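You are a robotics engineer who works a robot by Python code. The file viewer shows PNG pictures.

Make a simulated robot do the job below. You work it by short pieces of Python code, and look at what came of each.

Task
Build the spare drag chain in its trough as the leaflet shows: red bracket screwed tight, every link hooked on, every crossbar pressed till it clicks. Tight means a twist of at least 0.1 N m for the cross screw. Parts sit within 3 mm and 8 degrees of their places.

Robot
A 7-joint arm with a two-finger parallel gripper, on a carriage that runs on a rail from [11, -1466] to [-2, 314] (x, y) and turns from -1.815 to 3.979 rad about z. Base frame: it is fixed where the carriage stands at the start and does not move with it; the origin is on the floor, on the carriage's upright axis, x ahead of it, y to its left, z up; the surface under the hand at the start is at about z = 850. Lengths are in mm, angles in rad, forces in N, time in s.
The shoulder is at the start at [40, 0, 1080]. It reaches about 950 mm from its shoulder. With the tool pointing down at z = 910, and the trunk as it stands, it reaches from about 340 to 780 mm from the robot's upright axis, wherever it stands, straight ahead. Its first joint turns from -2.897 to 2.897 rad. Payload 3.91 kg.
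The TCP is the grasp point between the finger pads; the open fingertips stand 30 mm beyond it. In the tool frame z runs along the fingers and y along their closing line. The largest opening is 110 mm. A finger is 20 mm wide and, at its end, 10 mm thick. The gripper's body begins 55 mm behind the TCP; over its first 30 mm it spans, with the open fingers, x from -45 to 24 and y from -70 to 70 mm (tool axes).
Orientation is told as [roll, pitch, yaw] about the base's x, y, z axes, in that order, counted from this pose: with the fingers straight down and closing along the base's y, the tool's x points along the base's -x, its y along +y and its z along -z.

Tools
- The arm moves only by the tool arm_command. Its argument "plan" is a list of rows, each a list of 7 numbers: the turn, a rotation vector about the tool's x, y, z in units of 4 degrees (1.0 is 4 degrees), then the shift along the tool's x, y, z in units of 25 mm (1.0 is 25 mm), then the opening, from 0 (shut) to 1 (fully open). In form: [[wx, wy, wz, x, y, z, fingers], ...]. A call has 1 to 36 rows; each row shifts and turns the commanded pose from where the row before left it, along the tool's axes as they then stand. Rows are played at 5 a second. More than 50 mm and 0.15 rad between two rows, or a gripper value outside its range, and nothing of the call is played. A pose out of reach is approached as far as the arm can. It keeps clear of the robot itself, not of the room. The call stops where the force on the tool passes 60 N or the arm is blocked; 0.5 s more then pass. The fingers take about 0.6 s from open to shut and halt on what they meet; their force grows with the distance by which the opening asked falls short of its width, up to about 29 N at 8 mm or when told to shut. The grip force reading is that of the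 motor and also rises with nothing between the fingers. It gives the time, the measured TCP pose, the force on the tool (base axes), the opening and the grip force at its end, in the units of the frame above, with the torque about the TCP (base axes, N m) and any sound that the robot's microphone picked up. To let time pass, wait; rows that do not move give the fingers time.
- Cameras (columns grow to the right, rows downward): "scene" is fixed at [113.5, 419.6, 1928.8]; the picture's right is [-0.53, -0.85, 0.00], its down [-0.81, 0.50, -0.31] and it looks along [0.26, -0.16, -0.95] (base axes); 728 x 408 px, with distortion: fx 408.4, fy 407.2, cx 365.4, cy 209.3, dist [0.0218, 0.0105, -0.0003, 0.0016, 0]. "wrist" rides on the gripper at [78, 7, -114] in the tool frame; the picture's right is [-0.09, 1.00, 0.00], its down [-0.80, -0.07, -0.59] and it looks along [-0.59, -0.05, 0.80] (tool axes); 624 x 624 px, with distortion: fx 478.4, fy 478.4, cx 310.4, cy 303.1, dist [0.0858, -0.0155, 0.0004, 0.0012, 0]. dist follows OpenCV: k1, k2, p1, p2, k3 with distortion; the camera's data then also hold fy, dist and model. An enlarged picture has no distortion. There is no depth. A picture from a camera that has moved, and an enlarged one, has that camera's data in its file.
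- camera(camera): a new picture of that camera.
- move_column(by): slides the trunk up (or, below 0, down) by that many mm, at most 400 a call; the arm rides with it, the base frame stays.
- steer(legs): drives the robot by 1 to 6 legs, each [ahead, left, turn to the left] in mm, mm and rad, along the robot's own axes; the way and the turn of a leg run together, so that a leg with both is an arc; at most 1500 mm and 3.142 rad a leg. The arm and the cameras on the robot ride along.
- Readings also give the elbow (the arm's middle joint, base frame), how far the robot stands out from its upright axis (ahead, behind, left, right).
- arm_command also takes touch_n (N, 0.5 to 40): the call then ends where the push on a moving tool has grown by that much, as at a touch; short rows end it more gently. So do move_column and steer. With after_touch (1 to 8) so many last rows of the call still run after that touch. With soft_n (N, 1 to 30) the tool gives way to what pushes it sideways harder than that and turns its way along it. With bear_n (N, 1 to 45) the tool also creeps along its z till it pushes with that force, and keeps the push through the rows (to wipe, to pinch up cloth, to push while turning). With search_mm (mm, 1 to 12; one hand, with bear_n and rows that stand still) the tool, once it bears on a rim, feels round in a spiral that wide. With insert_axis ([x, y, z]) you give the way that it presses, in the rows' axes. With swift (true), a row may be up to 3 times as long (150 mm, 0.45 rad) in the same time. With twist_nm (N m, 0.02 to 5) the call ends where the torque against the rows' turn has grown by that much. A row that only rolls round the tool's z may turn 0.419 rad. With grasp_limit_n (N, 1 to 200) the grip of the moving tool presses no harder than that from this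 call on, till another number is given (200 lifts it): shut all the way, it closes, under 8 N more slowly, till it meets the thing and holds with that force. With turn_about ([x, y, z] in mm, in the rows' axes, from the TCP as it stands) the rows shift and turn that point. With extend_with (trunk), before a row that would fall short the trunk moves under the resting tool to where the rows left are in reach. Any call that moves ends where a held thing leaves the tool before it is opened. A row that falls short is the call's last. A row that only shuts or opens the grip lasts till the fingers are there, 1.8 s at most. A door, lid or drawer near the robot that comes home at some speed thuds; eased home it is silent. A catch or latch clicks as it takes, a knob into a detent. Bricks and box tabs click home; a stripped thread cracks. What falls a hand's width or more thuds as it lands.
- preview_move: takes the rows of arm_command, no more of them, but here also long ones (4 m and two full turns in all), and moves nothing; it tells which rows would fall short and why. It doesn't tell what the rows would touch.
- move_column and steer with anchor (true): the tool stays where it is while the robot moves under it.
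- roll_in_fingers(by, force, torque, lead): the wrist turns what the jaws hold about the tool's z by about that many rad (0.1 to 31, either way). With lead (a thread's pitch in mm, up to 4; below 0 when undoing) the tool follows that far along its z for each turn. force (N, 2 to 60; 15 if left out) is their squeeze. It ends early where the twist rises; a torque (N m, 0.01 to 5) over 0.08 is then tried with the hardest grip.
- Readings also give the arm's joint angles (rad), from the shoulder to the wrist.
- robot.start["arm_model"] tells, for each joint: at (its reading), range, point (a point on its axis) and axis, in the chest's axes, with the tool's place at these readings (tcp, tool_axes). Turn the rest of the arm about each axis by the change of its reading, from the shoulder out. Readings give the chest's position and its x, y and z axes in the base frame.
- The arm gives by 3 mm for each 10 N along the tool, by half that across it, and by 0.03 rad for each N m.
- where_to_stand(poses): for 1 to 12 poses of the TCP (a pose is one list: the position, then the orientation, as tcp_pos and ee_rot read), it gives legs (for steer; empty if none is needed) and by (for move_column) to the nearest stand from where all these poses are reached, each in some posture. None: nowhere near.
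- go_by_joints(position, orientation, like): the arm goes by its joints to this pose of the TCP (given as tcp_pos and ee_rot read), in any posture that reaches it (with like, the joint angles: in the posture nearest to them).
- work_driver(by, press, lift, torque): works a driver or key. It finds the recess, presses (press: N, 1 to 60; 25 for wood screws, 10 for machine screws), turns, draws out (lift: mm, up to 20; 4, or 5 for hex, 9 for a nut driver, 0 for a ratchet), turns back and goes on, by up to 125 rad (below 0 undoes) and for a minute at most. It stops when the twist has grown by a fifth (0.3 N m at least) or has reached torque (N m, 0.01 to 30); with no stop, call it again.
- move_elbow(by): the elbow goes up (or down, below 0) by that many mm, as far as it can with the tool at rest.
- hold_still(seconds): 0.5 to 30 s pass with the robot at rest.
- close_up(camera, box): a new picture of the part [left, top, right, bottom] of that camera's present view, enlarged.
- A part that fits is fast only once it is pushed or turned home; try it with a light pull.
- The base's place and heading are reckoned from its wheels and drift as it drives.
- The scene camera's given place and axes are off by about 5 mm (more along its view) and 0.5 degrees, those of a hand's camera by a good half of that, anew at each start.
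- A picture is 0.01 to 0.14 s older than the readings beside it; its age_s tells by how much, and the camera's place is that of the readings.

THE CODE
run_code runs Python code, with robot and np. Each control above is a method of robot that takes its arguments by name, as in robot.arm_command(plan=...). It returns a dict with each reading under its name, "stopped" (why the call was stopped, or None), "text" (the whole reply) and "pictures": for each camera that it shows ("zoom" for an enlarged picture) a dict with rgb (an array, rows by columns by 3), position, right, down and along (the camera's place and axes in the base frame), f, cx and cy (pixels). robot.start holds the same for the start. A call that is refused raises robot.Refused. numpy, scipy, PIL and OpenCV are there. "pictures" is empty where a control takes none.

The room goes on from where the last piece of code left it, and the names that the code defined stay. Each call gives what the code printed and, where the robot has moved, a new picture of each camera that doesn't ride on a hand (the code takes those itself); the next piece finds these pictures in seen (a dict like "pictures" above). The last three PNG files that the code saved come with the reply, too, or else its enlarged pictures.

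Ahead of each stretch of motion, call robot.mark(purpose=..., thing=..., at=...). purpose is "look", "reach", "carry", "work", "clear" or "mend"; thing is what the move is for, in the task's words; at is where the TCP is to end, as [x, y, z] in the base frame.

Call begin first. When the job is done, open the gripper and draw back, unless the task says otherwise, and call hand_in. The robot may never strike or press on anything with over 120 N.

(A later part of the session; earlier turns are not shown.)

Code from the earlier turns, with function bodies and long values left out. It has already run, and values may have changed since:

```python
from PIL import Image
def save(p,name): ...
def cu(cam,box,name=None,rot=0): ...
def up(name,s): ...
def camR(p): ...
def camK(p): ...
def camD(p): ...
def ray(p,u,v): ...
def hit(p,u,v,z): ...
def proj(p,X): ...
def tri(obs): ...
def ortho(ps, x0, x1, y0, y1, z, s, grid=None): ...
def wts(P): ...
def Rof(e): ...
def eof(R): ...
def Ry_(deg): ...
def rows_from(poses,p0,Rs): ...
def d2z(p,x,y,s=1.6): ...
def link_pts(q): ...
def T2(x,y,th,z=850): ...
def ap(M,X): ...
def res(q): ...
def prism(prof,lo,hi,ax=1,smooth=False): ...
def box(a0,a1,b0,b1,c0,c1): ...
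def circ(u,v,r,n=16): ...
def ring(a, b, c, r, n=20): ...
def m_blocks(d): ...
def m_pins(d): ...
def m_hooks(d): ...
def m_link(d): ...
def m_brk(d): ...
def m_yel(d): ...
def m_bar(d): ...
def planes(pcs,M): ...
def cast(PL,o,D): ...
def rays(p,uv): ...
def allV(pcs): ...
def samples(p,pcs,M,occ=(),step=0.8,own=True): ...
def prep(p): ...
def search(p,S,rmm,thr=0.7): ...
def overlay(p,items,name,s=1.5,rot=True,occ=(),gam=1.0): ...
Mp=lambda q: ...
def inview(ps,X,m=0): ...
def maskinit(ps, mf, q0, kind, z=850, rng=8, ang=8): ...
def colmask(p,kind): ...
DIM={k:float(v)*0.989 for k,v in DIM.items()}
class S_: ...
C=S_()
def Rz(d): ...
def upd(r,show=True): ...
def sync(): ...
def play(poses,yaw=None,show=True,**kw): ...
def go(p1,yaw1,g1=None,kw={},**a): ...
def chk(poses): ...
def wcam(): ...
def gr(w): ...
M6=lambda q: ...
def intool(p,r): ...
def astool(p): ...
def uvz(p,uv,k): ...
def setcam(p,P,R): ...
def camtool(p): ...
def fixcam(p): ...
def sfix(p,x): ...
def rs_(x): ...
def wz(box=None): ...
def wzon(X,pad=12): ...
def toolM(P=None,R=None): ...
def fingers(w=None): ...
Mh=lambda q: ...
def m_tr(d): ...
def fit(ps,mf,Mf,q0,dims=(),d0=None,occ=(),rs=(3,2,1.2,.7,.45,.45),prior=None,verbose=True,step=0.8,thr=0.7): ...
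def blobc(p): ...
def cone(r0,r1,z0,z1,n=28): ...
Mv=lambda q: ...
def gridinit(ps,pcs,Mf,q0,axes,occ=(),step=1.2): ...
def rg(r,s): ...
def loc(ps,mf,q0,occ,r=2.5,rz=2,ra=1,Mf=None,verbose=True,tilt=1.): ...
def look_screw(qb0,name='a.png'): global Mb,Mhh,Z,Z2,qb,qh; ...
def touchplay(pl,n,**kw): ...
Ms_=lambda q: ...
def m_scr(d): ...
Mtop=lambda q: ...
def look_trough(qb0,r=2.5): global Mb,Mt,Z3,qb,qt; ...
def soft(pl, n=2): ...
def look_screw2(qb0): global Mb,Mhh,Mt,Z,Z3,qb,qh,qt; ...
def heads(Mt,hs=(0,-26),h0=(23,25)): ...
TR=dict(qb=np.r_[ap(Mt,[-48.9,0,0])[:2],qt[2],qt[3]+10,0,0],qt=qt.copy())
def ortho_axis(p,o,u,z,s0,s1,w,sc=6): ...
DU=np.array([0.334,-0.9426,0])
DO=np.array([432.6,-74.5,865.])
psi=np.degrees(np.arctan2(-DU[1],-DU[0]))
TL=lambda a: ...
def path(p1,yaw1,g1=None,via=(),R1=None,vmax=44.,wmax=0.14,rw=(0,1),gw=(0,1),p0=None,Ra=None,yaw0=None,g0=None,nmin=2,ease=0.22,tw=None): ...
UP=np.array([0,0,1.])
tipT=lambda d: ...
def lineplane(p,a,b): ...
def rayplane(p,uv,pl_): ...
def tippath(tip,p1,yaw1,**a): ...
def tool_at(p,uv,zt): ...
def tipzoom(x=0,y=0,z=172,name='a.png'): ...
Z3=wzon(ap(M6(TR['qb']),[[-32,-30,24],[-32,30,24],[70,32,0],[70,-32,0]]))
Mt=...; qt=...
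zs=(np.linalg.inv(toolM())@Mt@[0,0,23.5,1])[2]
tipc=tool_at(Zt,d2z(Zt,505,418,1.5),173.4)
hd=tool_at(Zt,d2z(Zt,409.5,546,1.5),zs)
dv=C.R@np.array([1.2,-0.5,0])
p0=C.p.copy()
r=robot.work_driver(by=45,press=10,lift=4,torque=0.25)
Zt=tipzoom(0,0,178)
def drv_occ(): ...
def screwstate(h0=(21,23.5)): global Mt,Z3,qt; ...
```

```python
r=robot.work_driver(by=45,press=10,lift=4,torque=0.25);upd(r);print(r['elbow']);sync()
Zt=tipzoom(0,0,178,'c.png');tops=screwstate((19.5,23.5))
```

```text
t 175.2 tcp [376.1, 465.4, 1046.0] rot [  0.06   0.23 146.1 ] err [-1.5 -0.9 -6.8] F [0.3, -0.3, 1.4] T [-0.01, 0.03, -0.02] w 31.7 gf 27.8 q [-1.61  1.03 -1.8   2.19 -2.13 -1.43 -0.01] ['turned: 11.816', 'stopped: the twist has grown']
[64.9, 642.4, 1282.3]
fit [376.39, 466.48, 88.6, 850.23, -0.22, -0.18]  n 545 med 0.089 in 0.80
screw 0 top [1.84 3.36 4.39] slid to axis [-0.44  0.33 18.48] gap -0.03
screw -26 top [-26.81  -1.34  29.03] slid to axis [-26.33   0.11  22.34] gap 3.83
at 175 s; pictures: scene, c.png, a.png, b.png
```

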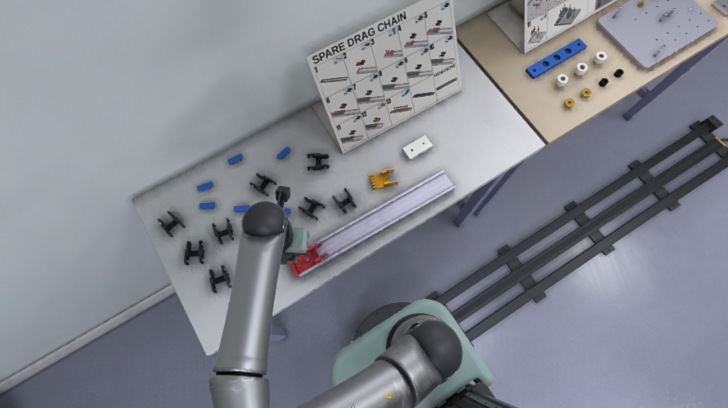

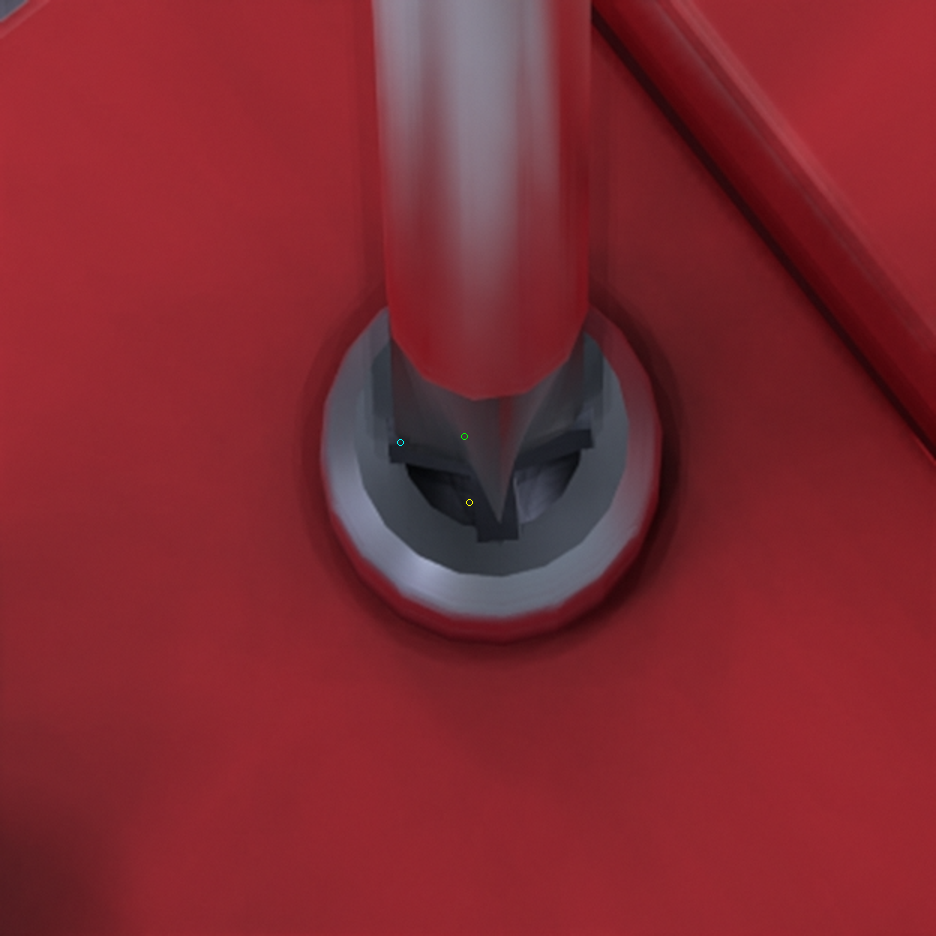

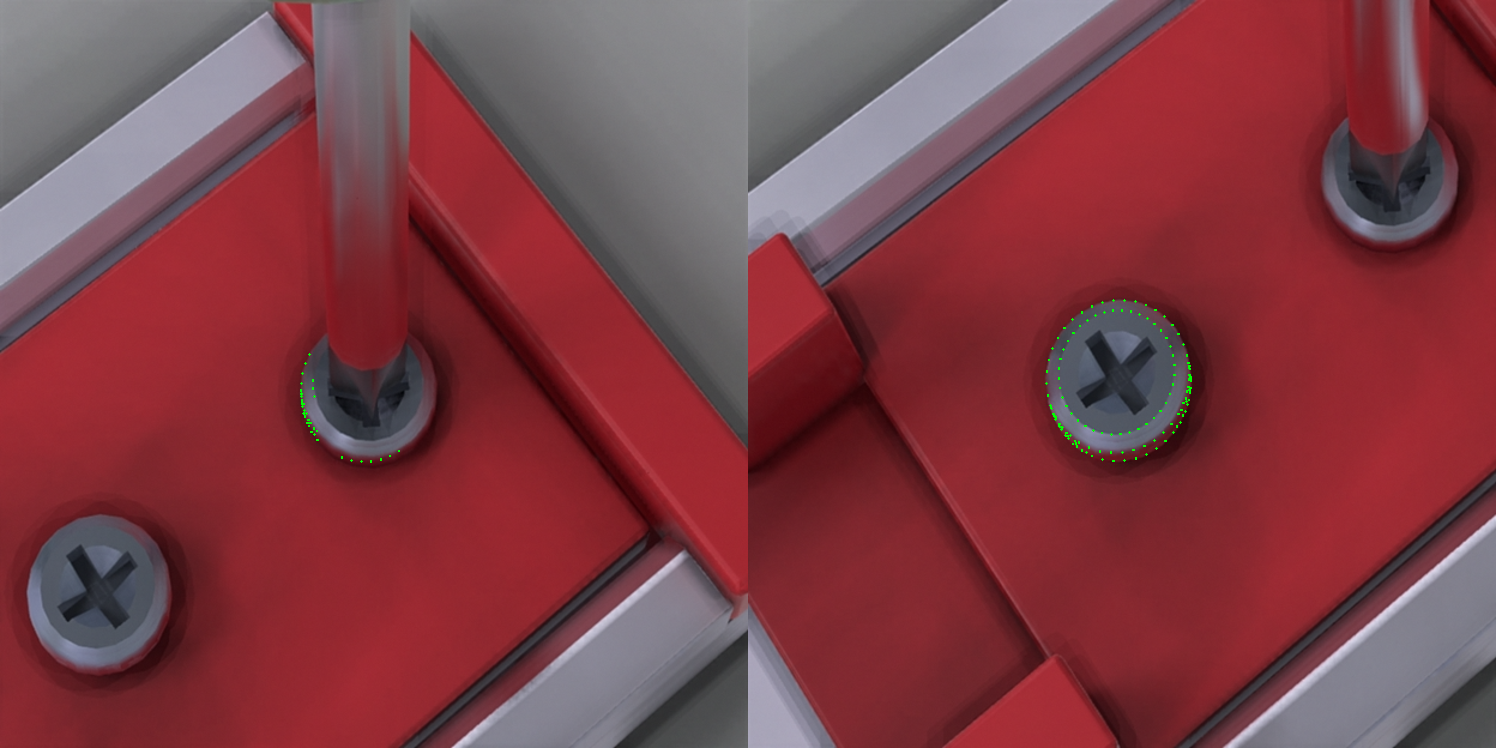

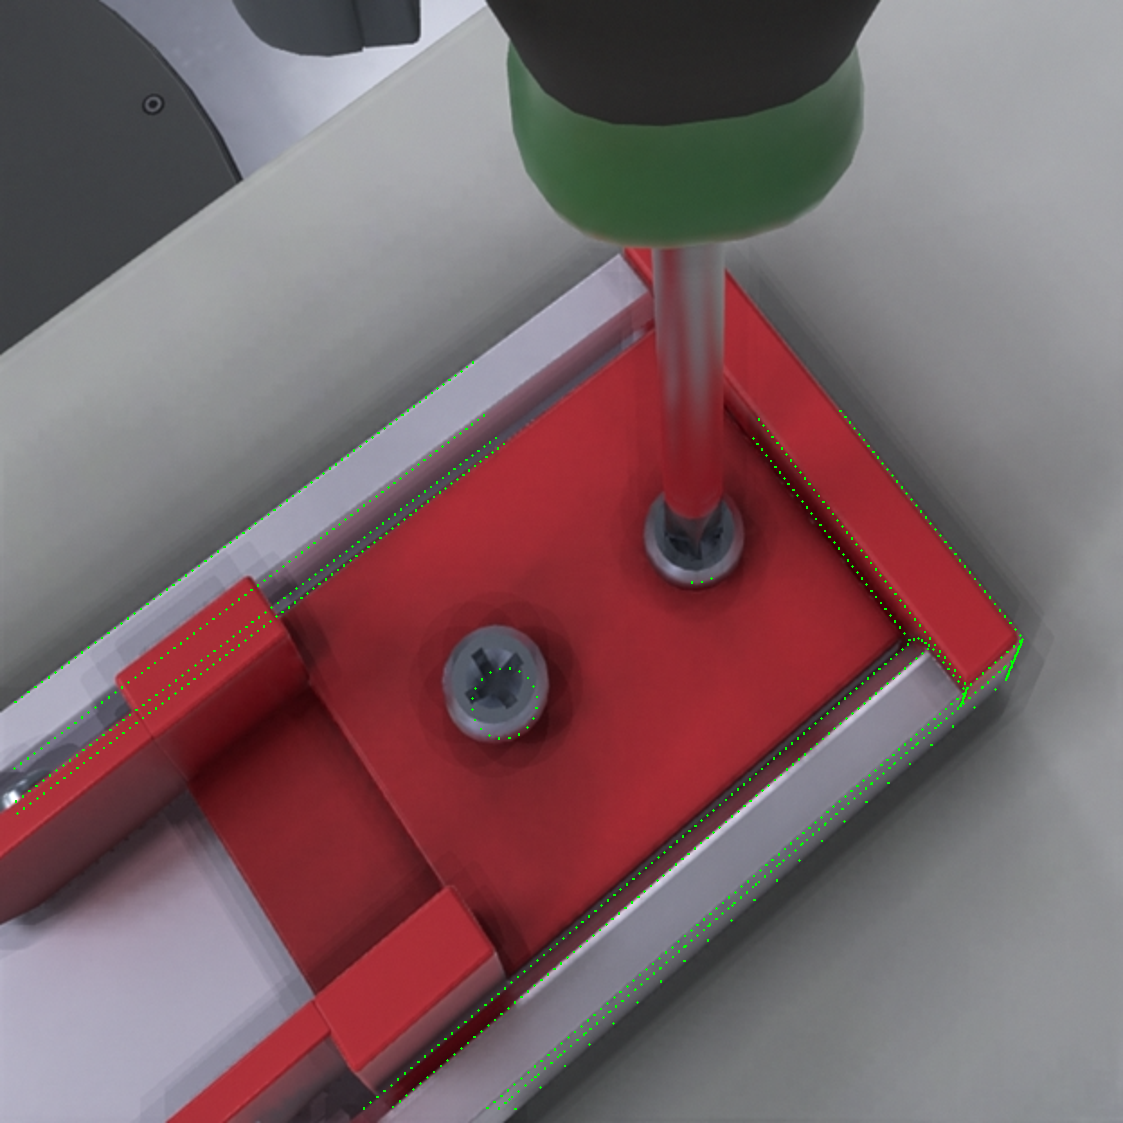

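```python
dv=Mt[:3,:3]@np.array([-26,0,0.]);dv[2]=12;tgt=C.p+dv
robot.mark(purpose='carry',thing='screwdriver (to the inner cross screw)',at=tgt.tolist())
pl=soft(path(tgt,C.yaw,via=[C.p+UP*10,C.p+UP*17,tgt+UP*5],R1=C.R,vmax=9))
r=play(pl)
Zt=tipzoom(0,0,178,'c.png');tops=screwstate((18.5,22.5))
```

```text
t 177.1 tcp [375.9, 439.9, 1058.2] rot [  0.06   0.11 145.99] err [0.4 0.5 0.2] F [-0.3, 0.9, -1.1] T [0.01, -0.03, -0.01] w 31.7 gf 27.5 q [-1.57  1.   -1.83  2.2  -2.17 -1.43 -0.06] ["joints allow a turn about the tool's z of: [3.316, -3.665]"]
fit [376.45, 465.77, 88.81, 850.57, -0.29, 0.01]  n 560 med 0.110 in 0.72
screw 0 top [-1.43 -1.08 23.97] slid to axis [-0.06  0.07 18.4 ] gap -0.11
screw -26 top [-27.26  -1.27  29.  ] slid to axis [-26.18   0.14  22.25] gap 3.75
at 177 s; pictures: scene, c.png, a.png, b.png
```

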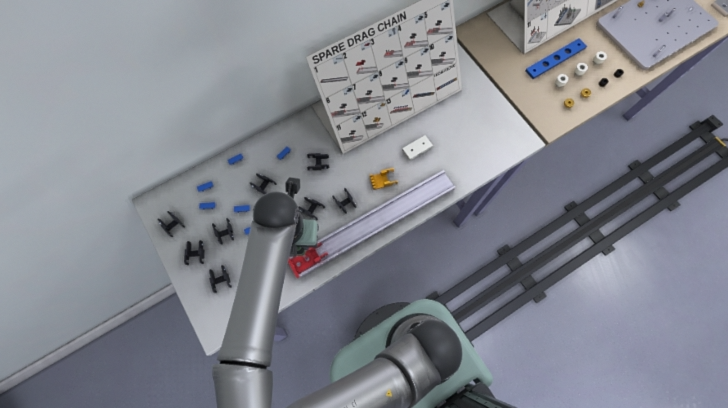

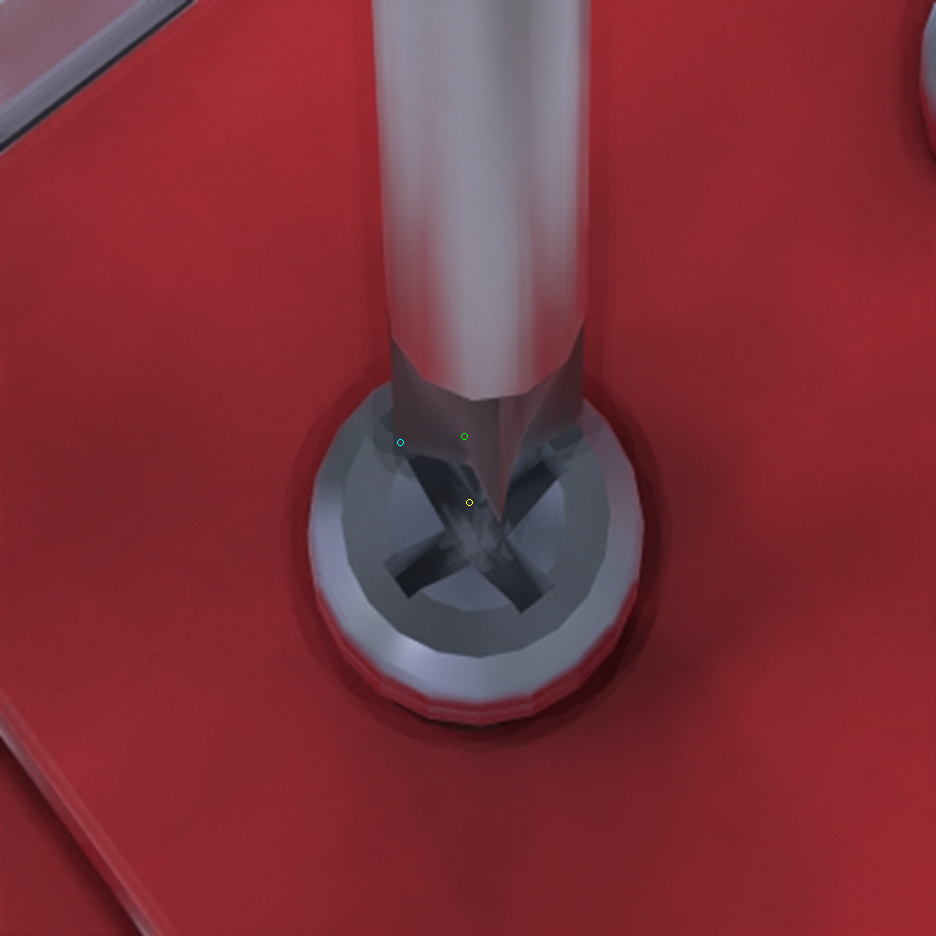

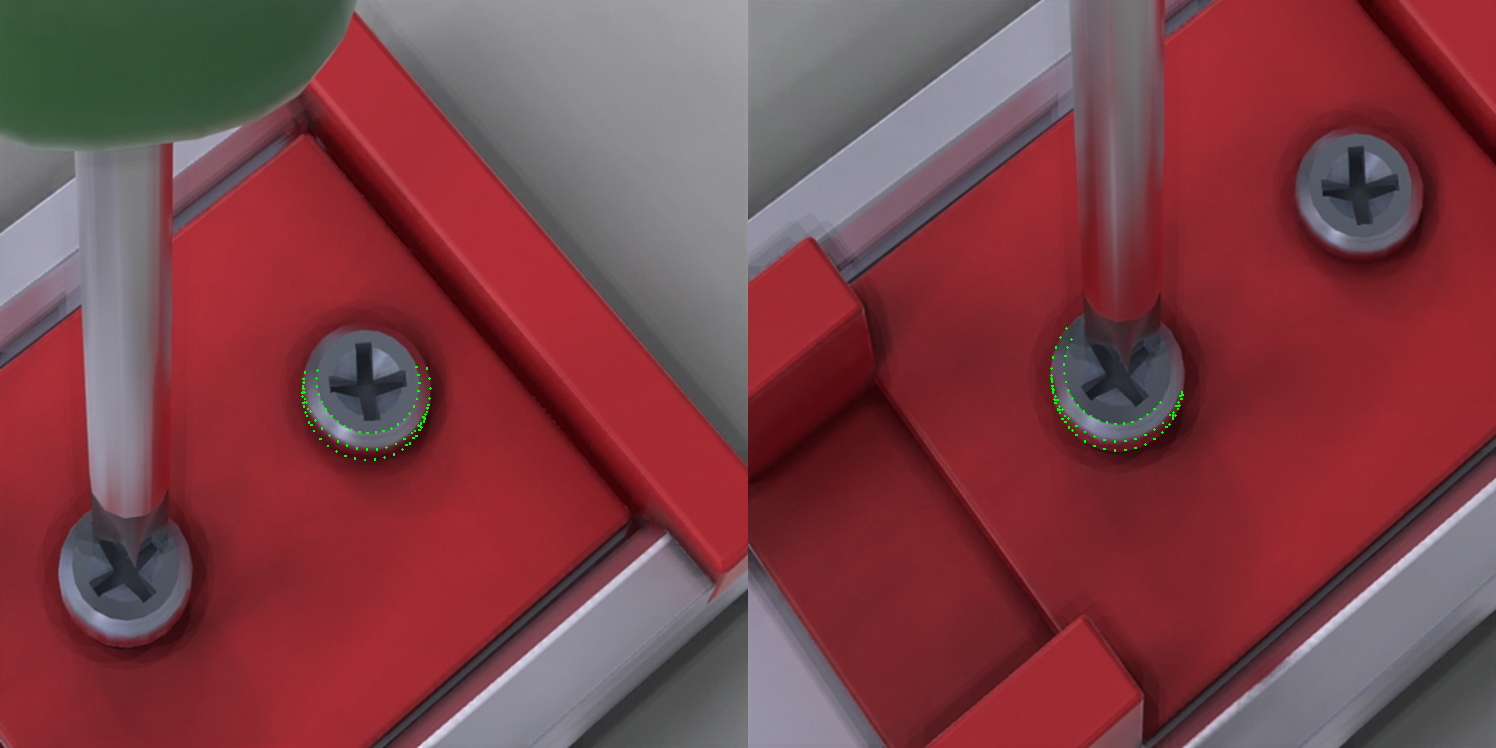

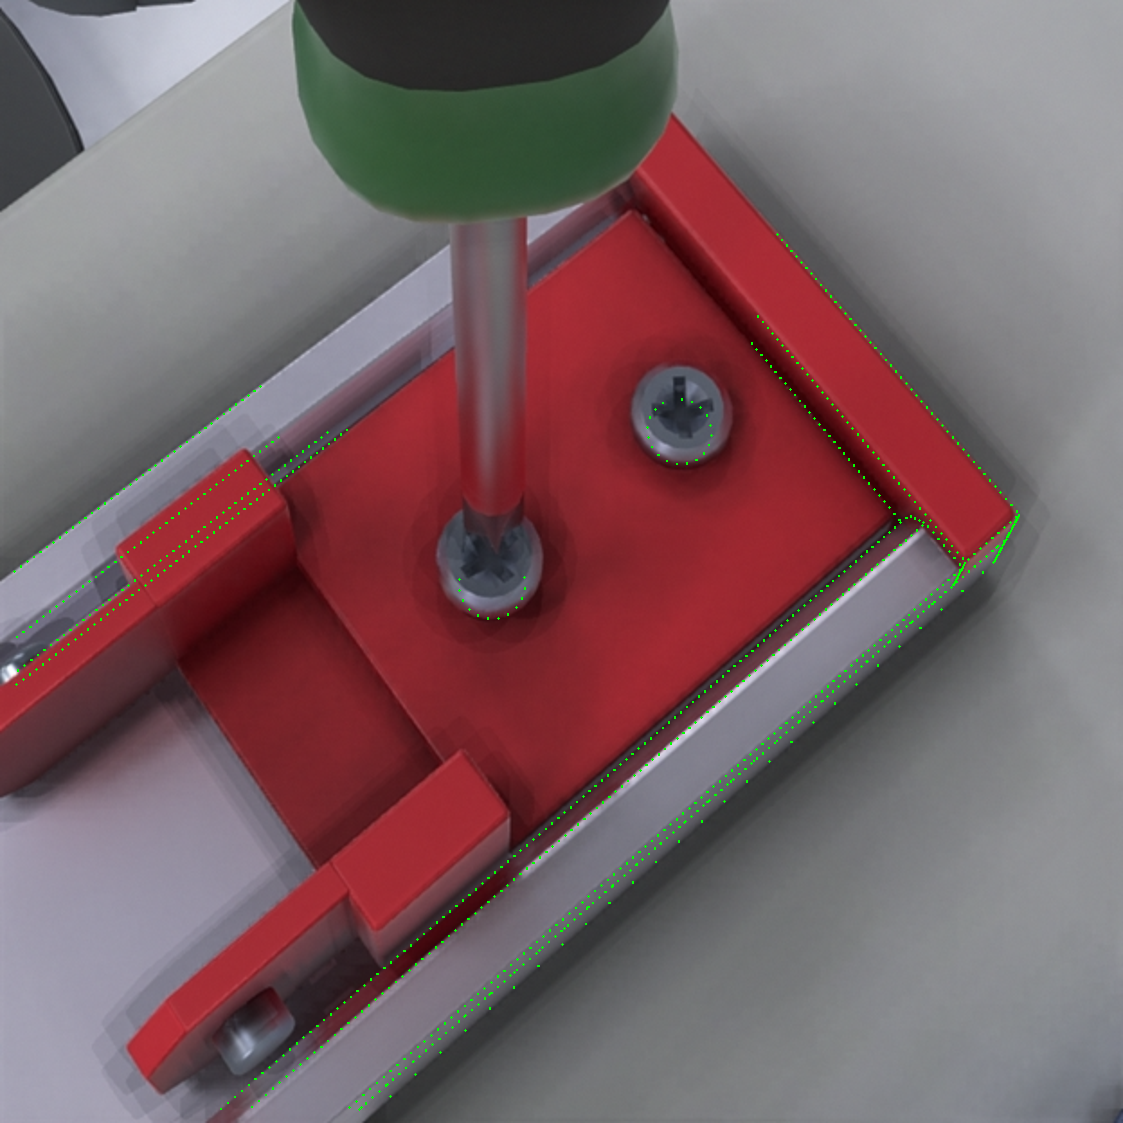

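```python
robot.mark(purpose='work',thing='inner cross screw',at=(C.p-UP*12).tolist())
r=robot.work_driver(by=45,press=10,lift=4,torque=0.25);upd(r);print(r['elbow']);sync()
Zt=tipzoom(0,0,178,'c.png');tops=screwstate((18.5,20))
```

```text
t 228.5 tcp [377.3, 439.4, 1055.4] rot [0.46 0.11 0.69] err [ 1.8 -0.  -2.6] F [0.2, -0.3, -0.9] T [0.02, 0.0, 0.01] w 31.5 gf 26.7 q [-1.43  1.38 -1.99  2.21 -1.98 -1.79  2.27] ['turned: 15.673']
[125.1, 678.8, 1171.0]
fit [378.22, 466.06, 88.81, 852.8, 0.04, 0.13]  n 604 med 0.046 in 0.90
screw 0 top [ 0.09  0.78 22.2 ] slid to axis [ 0.3   0.09 19.59] gap 1.09
screw -26 top [-25.64   0.72  23.64] slid to axis [-25.66  -0.01  20.9 ] gap 2.39
at 229 s; pictures: scene, c.png, a.png, b.png
```

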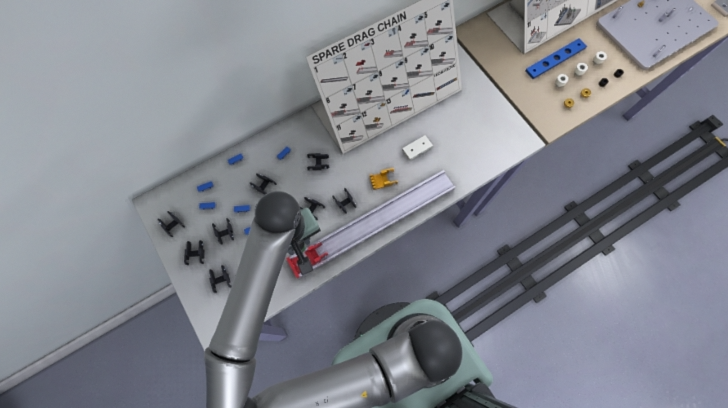

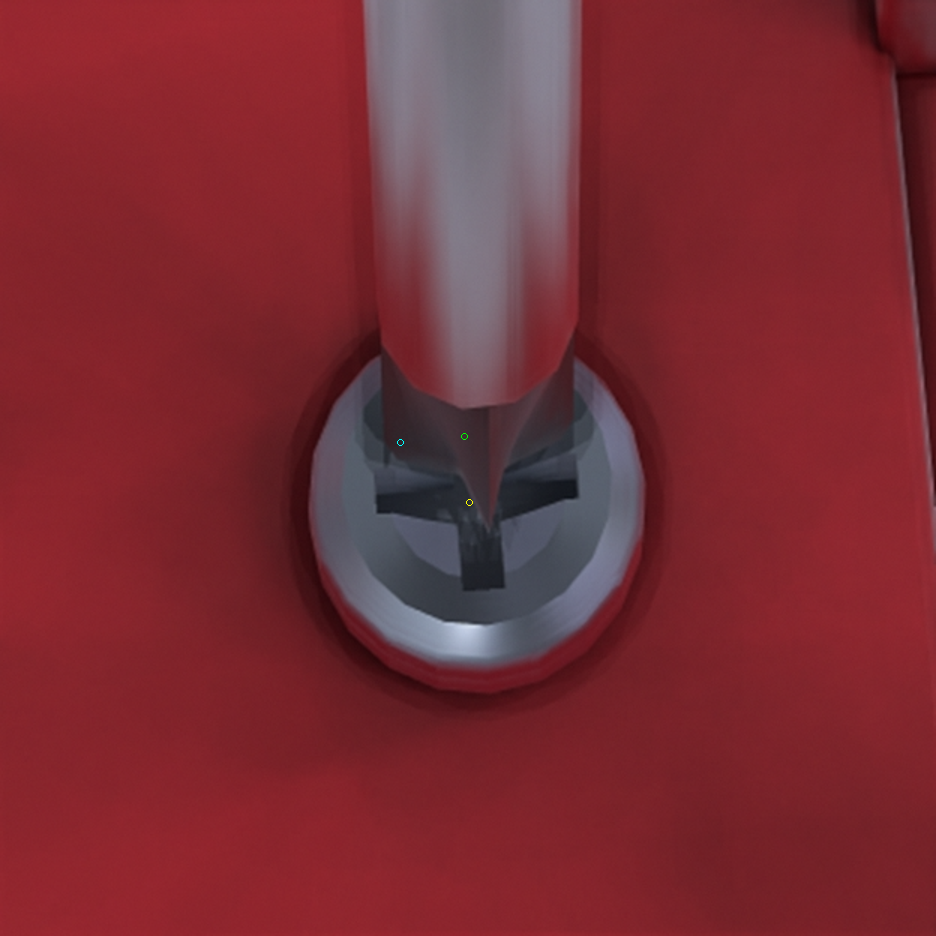

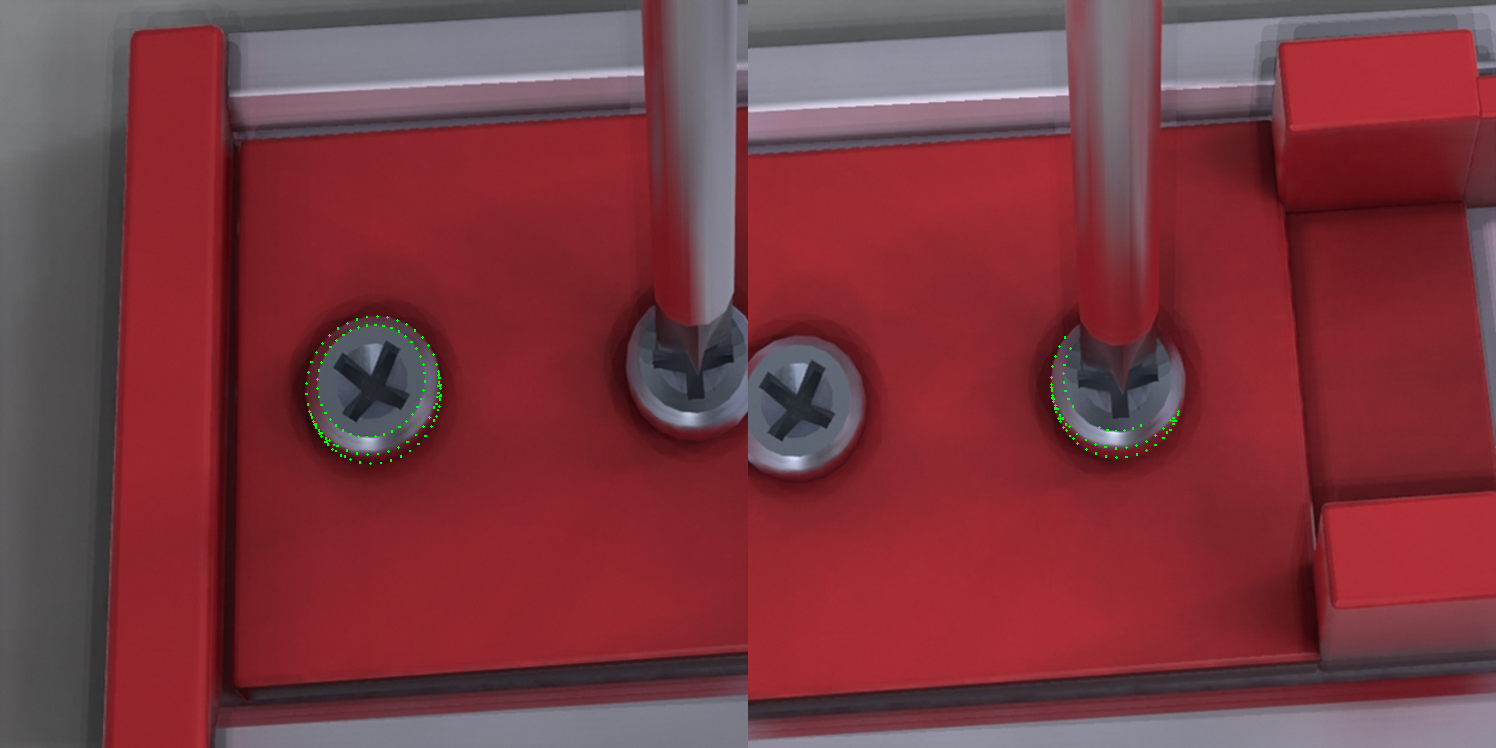

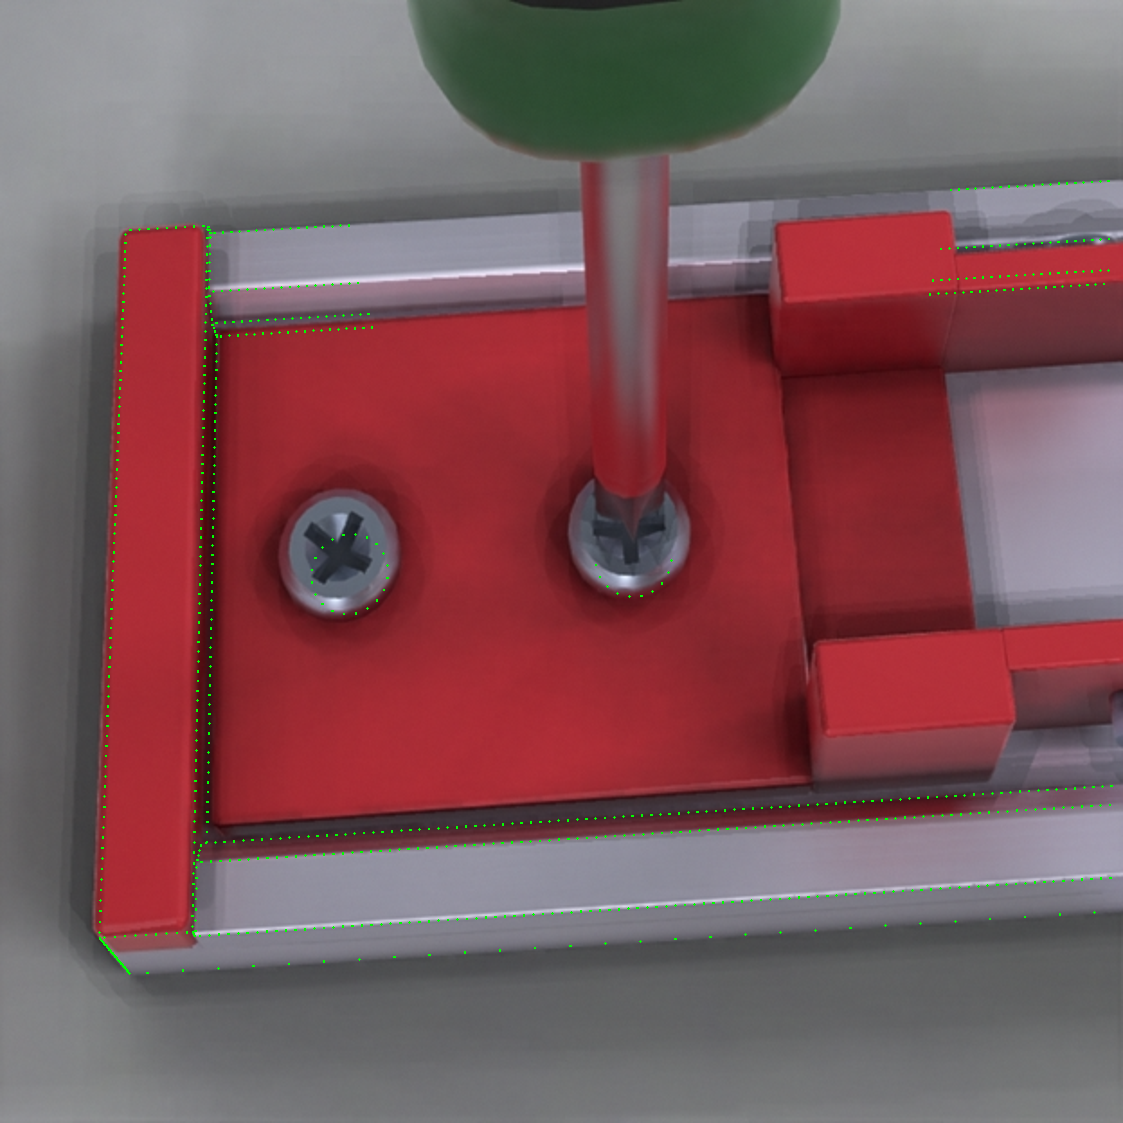

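```python
r=robot.work_driver(by=30,press=10,lift=4,torque=0.25);upd(r);print(r['elbow']);sync()
Zt=tipzoom(0,0,178,'c.png');tops=screwstate((18.5,18.5))
```

```text
t 259.5 tcp [376.8, 438.8, 1045.7] rot [  -0.06    0.57 -114.02] err [-0.5 -0.6 -9.7] F [0.5, -0.6, 1.2] T [-0.04, 0.01, 0.02] w 31.5 gf 27.3 q [-1.64  0.62 -1.64  2.22 -2.42 -1.1  -1.54] ['turned: 10.071', 'stopped: the twist has grown']
[58.0, 539.6, 1390.4]
fit [376.9, 466.49, 88.67, 850.6, 0.76, -0.19]  n 1081 med 0.061 in 0.78
screw 0 top [ 0.16 -0.22 21.54] slid to axis [-0.04 -0.06 20.13] gap 1.62
screw -26 top [-25.79  -0.19  20.96] slid to axis [-26.03  -0.07  19.88] gap 1.37
at 259 s; pictures: scene, c.png, a.png, b.png
```

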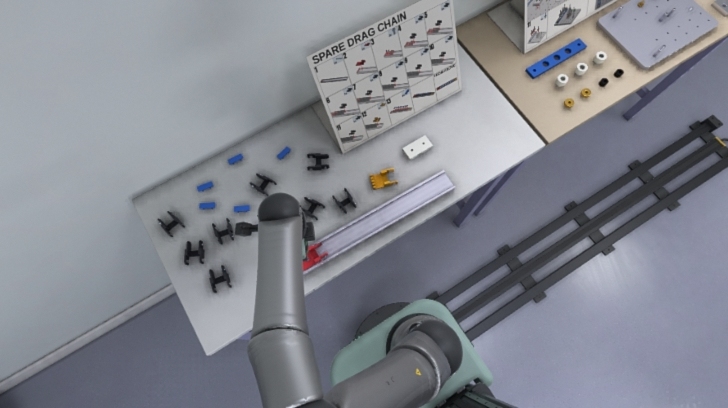

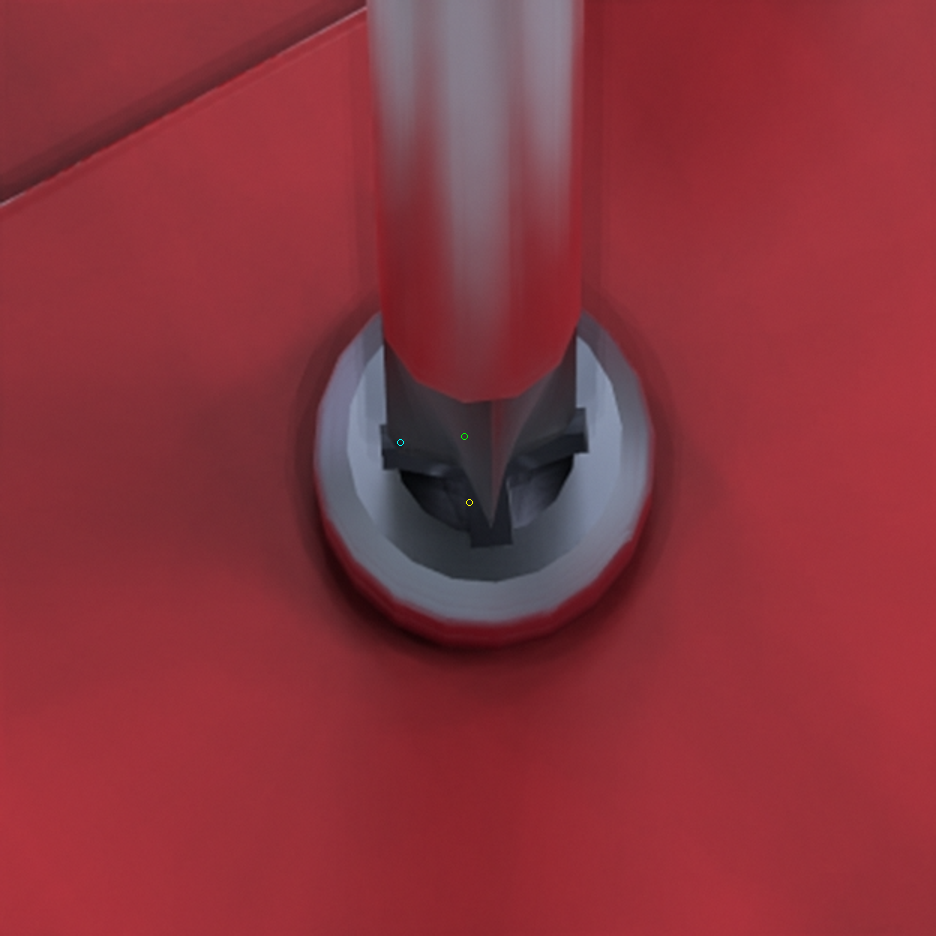

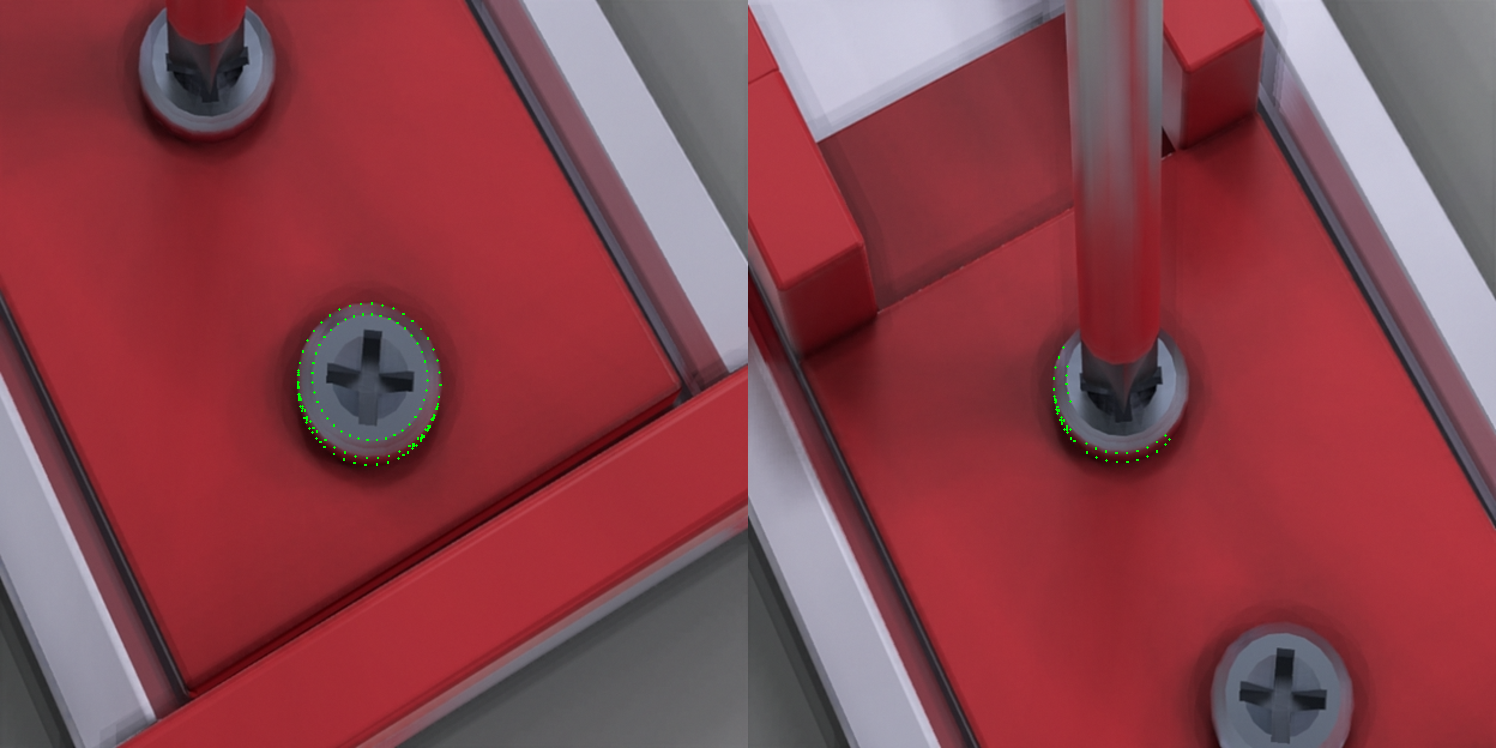

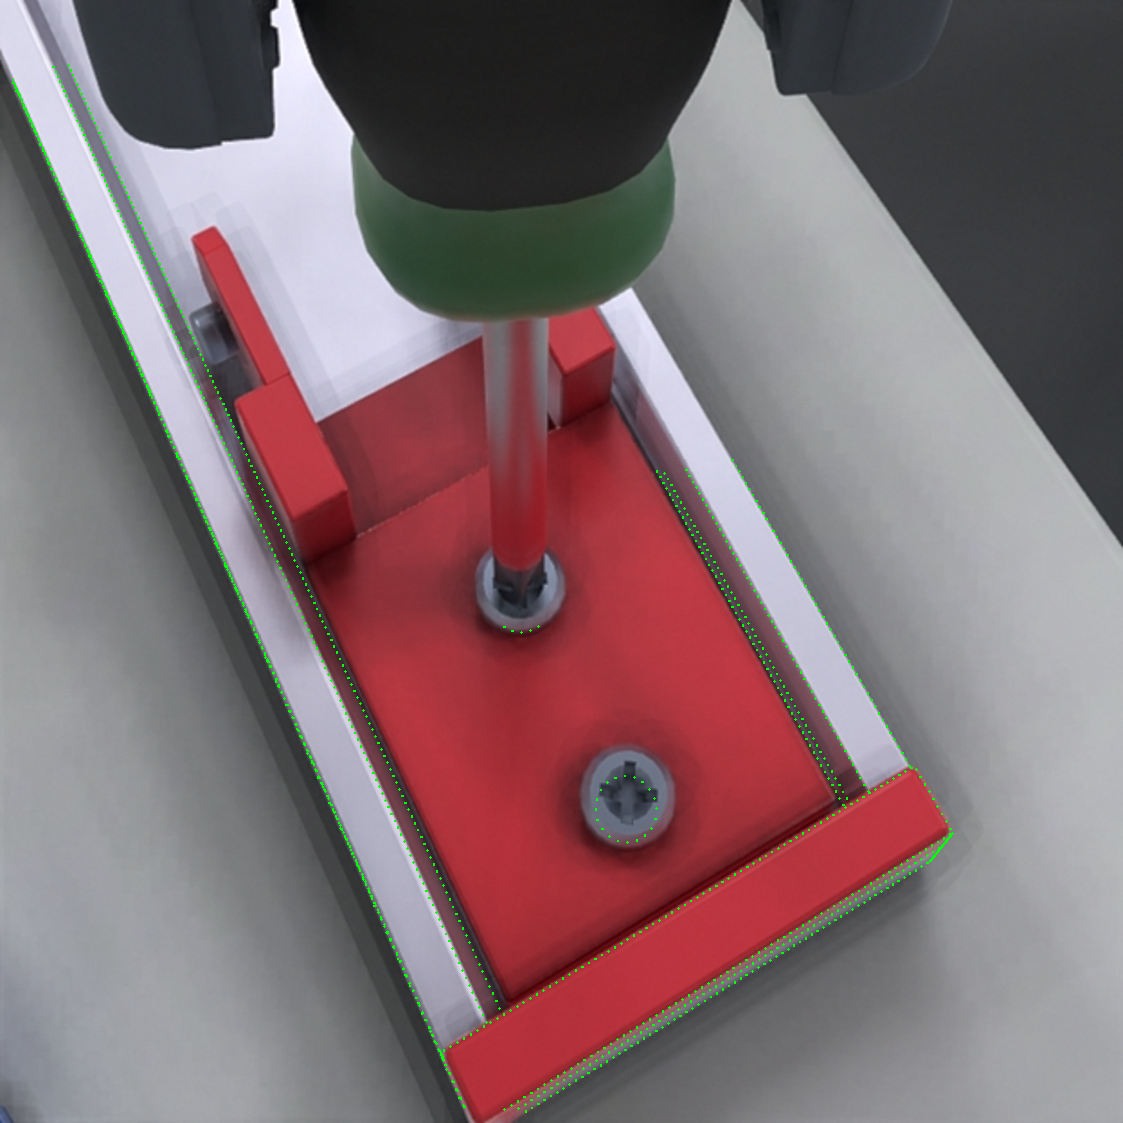

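```python
C.yaw=C.yaw+360 if C.yaw<0 else C.yaw;print(C.yaw)
TR=dict(qb=np.r_[ap(Mt,[-48.7,0,0])[:2],qt[2],860.7,0,0],qt=np.r_[qt[:3],850.7,0,0])
tp=np.array([0,-0.5,177.]);t0=C.p+C.R@tp;tipF=DO+DU*198;tipF[2]=858
RA=Rz(psi)@TL(48)
pl=soft(tippath(tp,tipF,psi,via=[t0+UP*15,t0+UP*60,[470,-120,935],tipF+UP*45],R1=RA,rw=(.05,.8),tw=(.3,.95),vmax=42),1);print(len(pl))
print(np.array([np.r_[p[0],p[0]+p[1]@tp] for p in pl[::2]]).round(0))
def laypath(tipw,n=9):
    o=[]
    for f in np.linspace(0,1,n+1)[1:]:
        f=f*f*(3-2*f)*.5+.5*f;ph=np.radians(42+(5.5-42)*f);R=Rz(psi)@TL(48+6*f);pvw=tipw-DU*156*np.cos(ph)+UP*156*np.sin(ph);o.append((pvw-R@np.array([0,0,21.]),R,0.))
    return o
lp=laypath(np.r_[tipF[:2],852]);print(lp[-1][0])
r=robot.preview_move(plan=rows_from(pl+lp[1::2]+lp[-1:],C.p,C.R));print(r['text'])
```

```text
245.98139876896616
27
[[ 377.  439. 1056.  377.  441.  879.]
 [ 383.  400. 1097.  383.  402.  920.]
 [ 396.  324. 1104.  396.  326.  927.]
 [ 406.  263. 1107.  406.  265.  930.]
 [ 412.  214. 1108.  415.  210.  931.]
 [ 417.  175. 1108.  424.  158.  932.]
 [ 420.  139. 1106.  432.  108.  932.]
 [ 423.  105. 1102.  441.   57.  932.]
 [ 426.   68. 1095.  450.    3.  932.]
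 [ 430.   27. 1083.  460.  -57.  931.]
 [ 436.  -29. 1065.  473. -133.  927.]
 [ 446.  -92. 1037.  489. -211.  913.]
 [ 454. -136.  987.  499. -260.  868.]
 [ 454. -137.  976.  499. -261.  858.]]
[441.19 -98.75 879.3 ]
every row is in reach
at 259 s; pictures: scene
```

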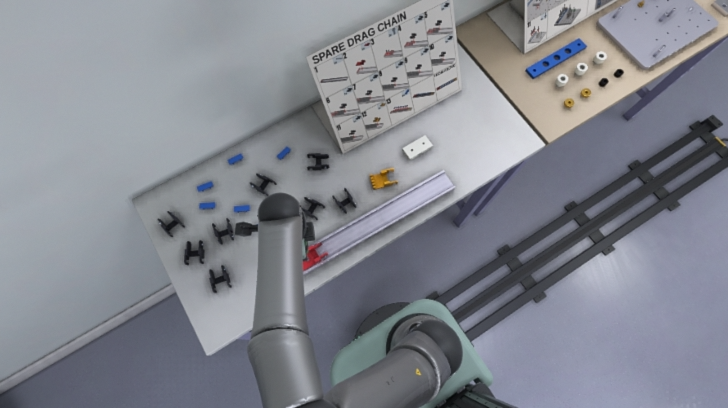

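```python
robot.mark(purpose='carry',thing='screwdriver (back to its place)',at=lp[-1][0].tolist())
r=play(pl,psi);print(r['elbow'],C.mp+C.mR@tp)
Wf=wz();overlay(Wf,[],'a.png',s=1.3)
cu('scene',[420,80,520,160],'b.png');up('b.png',1.6)
```

```text
t 265.1 tcp [453.7, -136.5, 976.9] rot [  0.34  47.96 109.95] err [-0.6  0.8  0.5] F [-0.3, 0.3, -0.9] T [0.01, -0.01, 0.01] w 31.5 gf 27.3 q [-0.2   1.15 -1.34  1.94 -1.26 -0.52 -0.85] ["joints allow a turn about the tool's z of: [6.283, -2.618]"]
[389.0, 353.1, 1226.5] [ 498.02 -260.25  858.36]
at 265 s; pictures: scene, a.png, b.png
```

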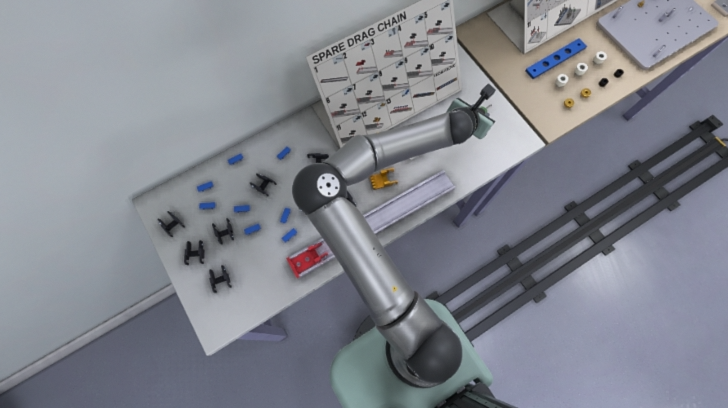

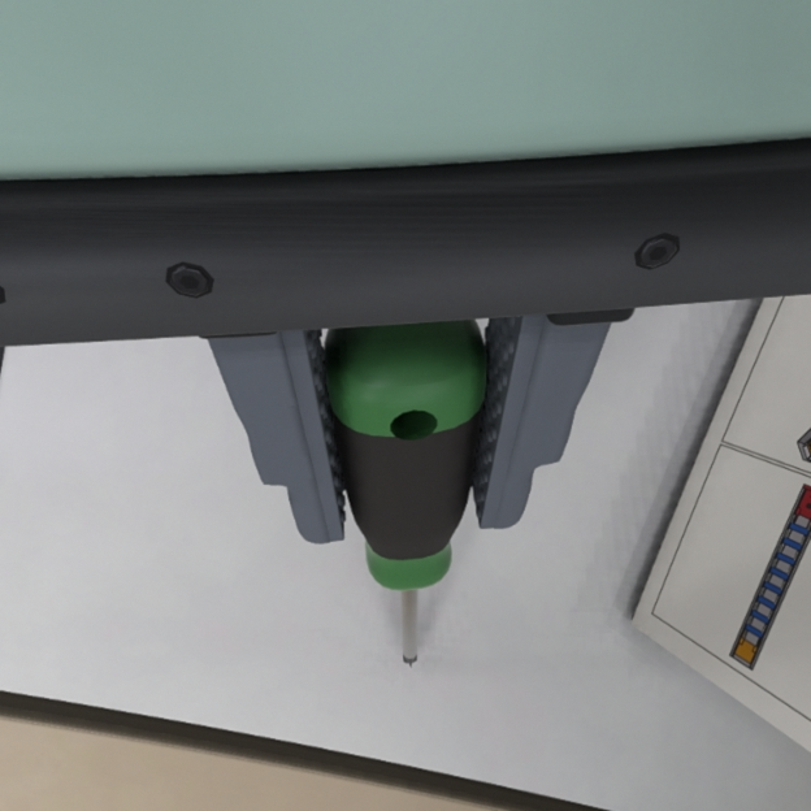

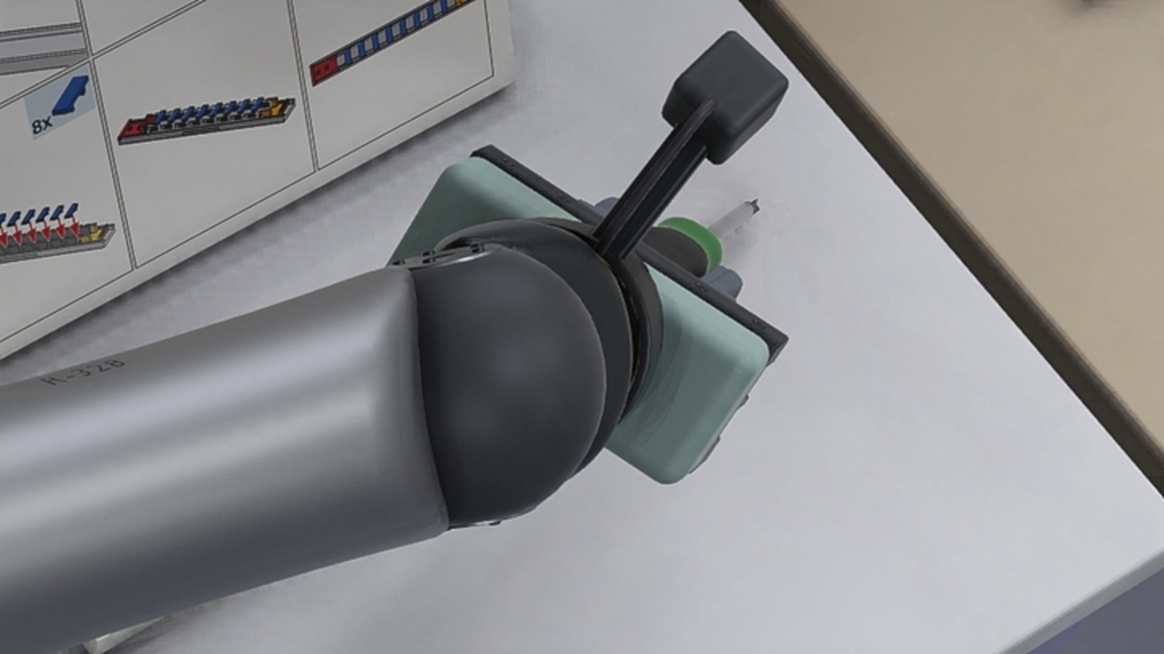

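```python
lp=laypath(np.r_[tipF[:2],852],10)
r=play([(C.p-UP*4,C.R,0.)]+lp[:-1],grasp_limit_n=7,touch_n=10)
Wf=wz();overlay(Wf,[],'a.png',s=1.3);ortho_axis(Wf,DO,DU,865,-15,215,35,7).save('c.png')
cu('scene',[420,80,520,160],'b.png');up('b.png',1.6);print(C.p,lp[-1][0])
```

```text
t 269.7 tcp [444.4, -99.9, 887.9] rot [  0.57  53.63 109.95] err [ 2.9 -0.4  2.2] F [-0.5, -0.3, -1.3] T [-0.06, -0.06, -0.01] w 32.0 gf 6.1 q [-0.31  1.46 -1.3   2.06 -0.72 -0.56 -1.06] ["joints allow a turn about the tool's z of: [6.283, -2.443]"]
[441.47 -99.53 885.73] [441.19 -98.75 879.3 ]
at 270 s; pictures: scene, a.png, c.png, b.png
```

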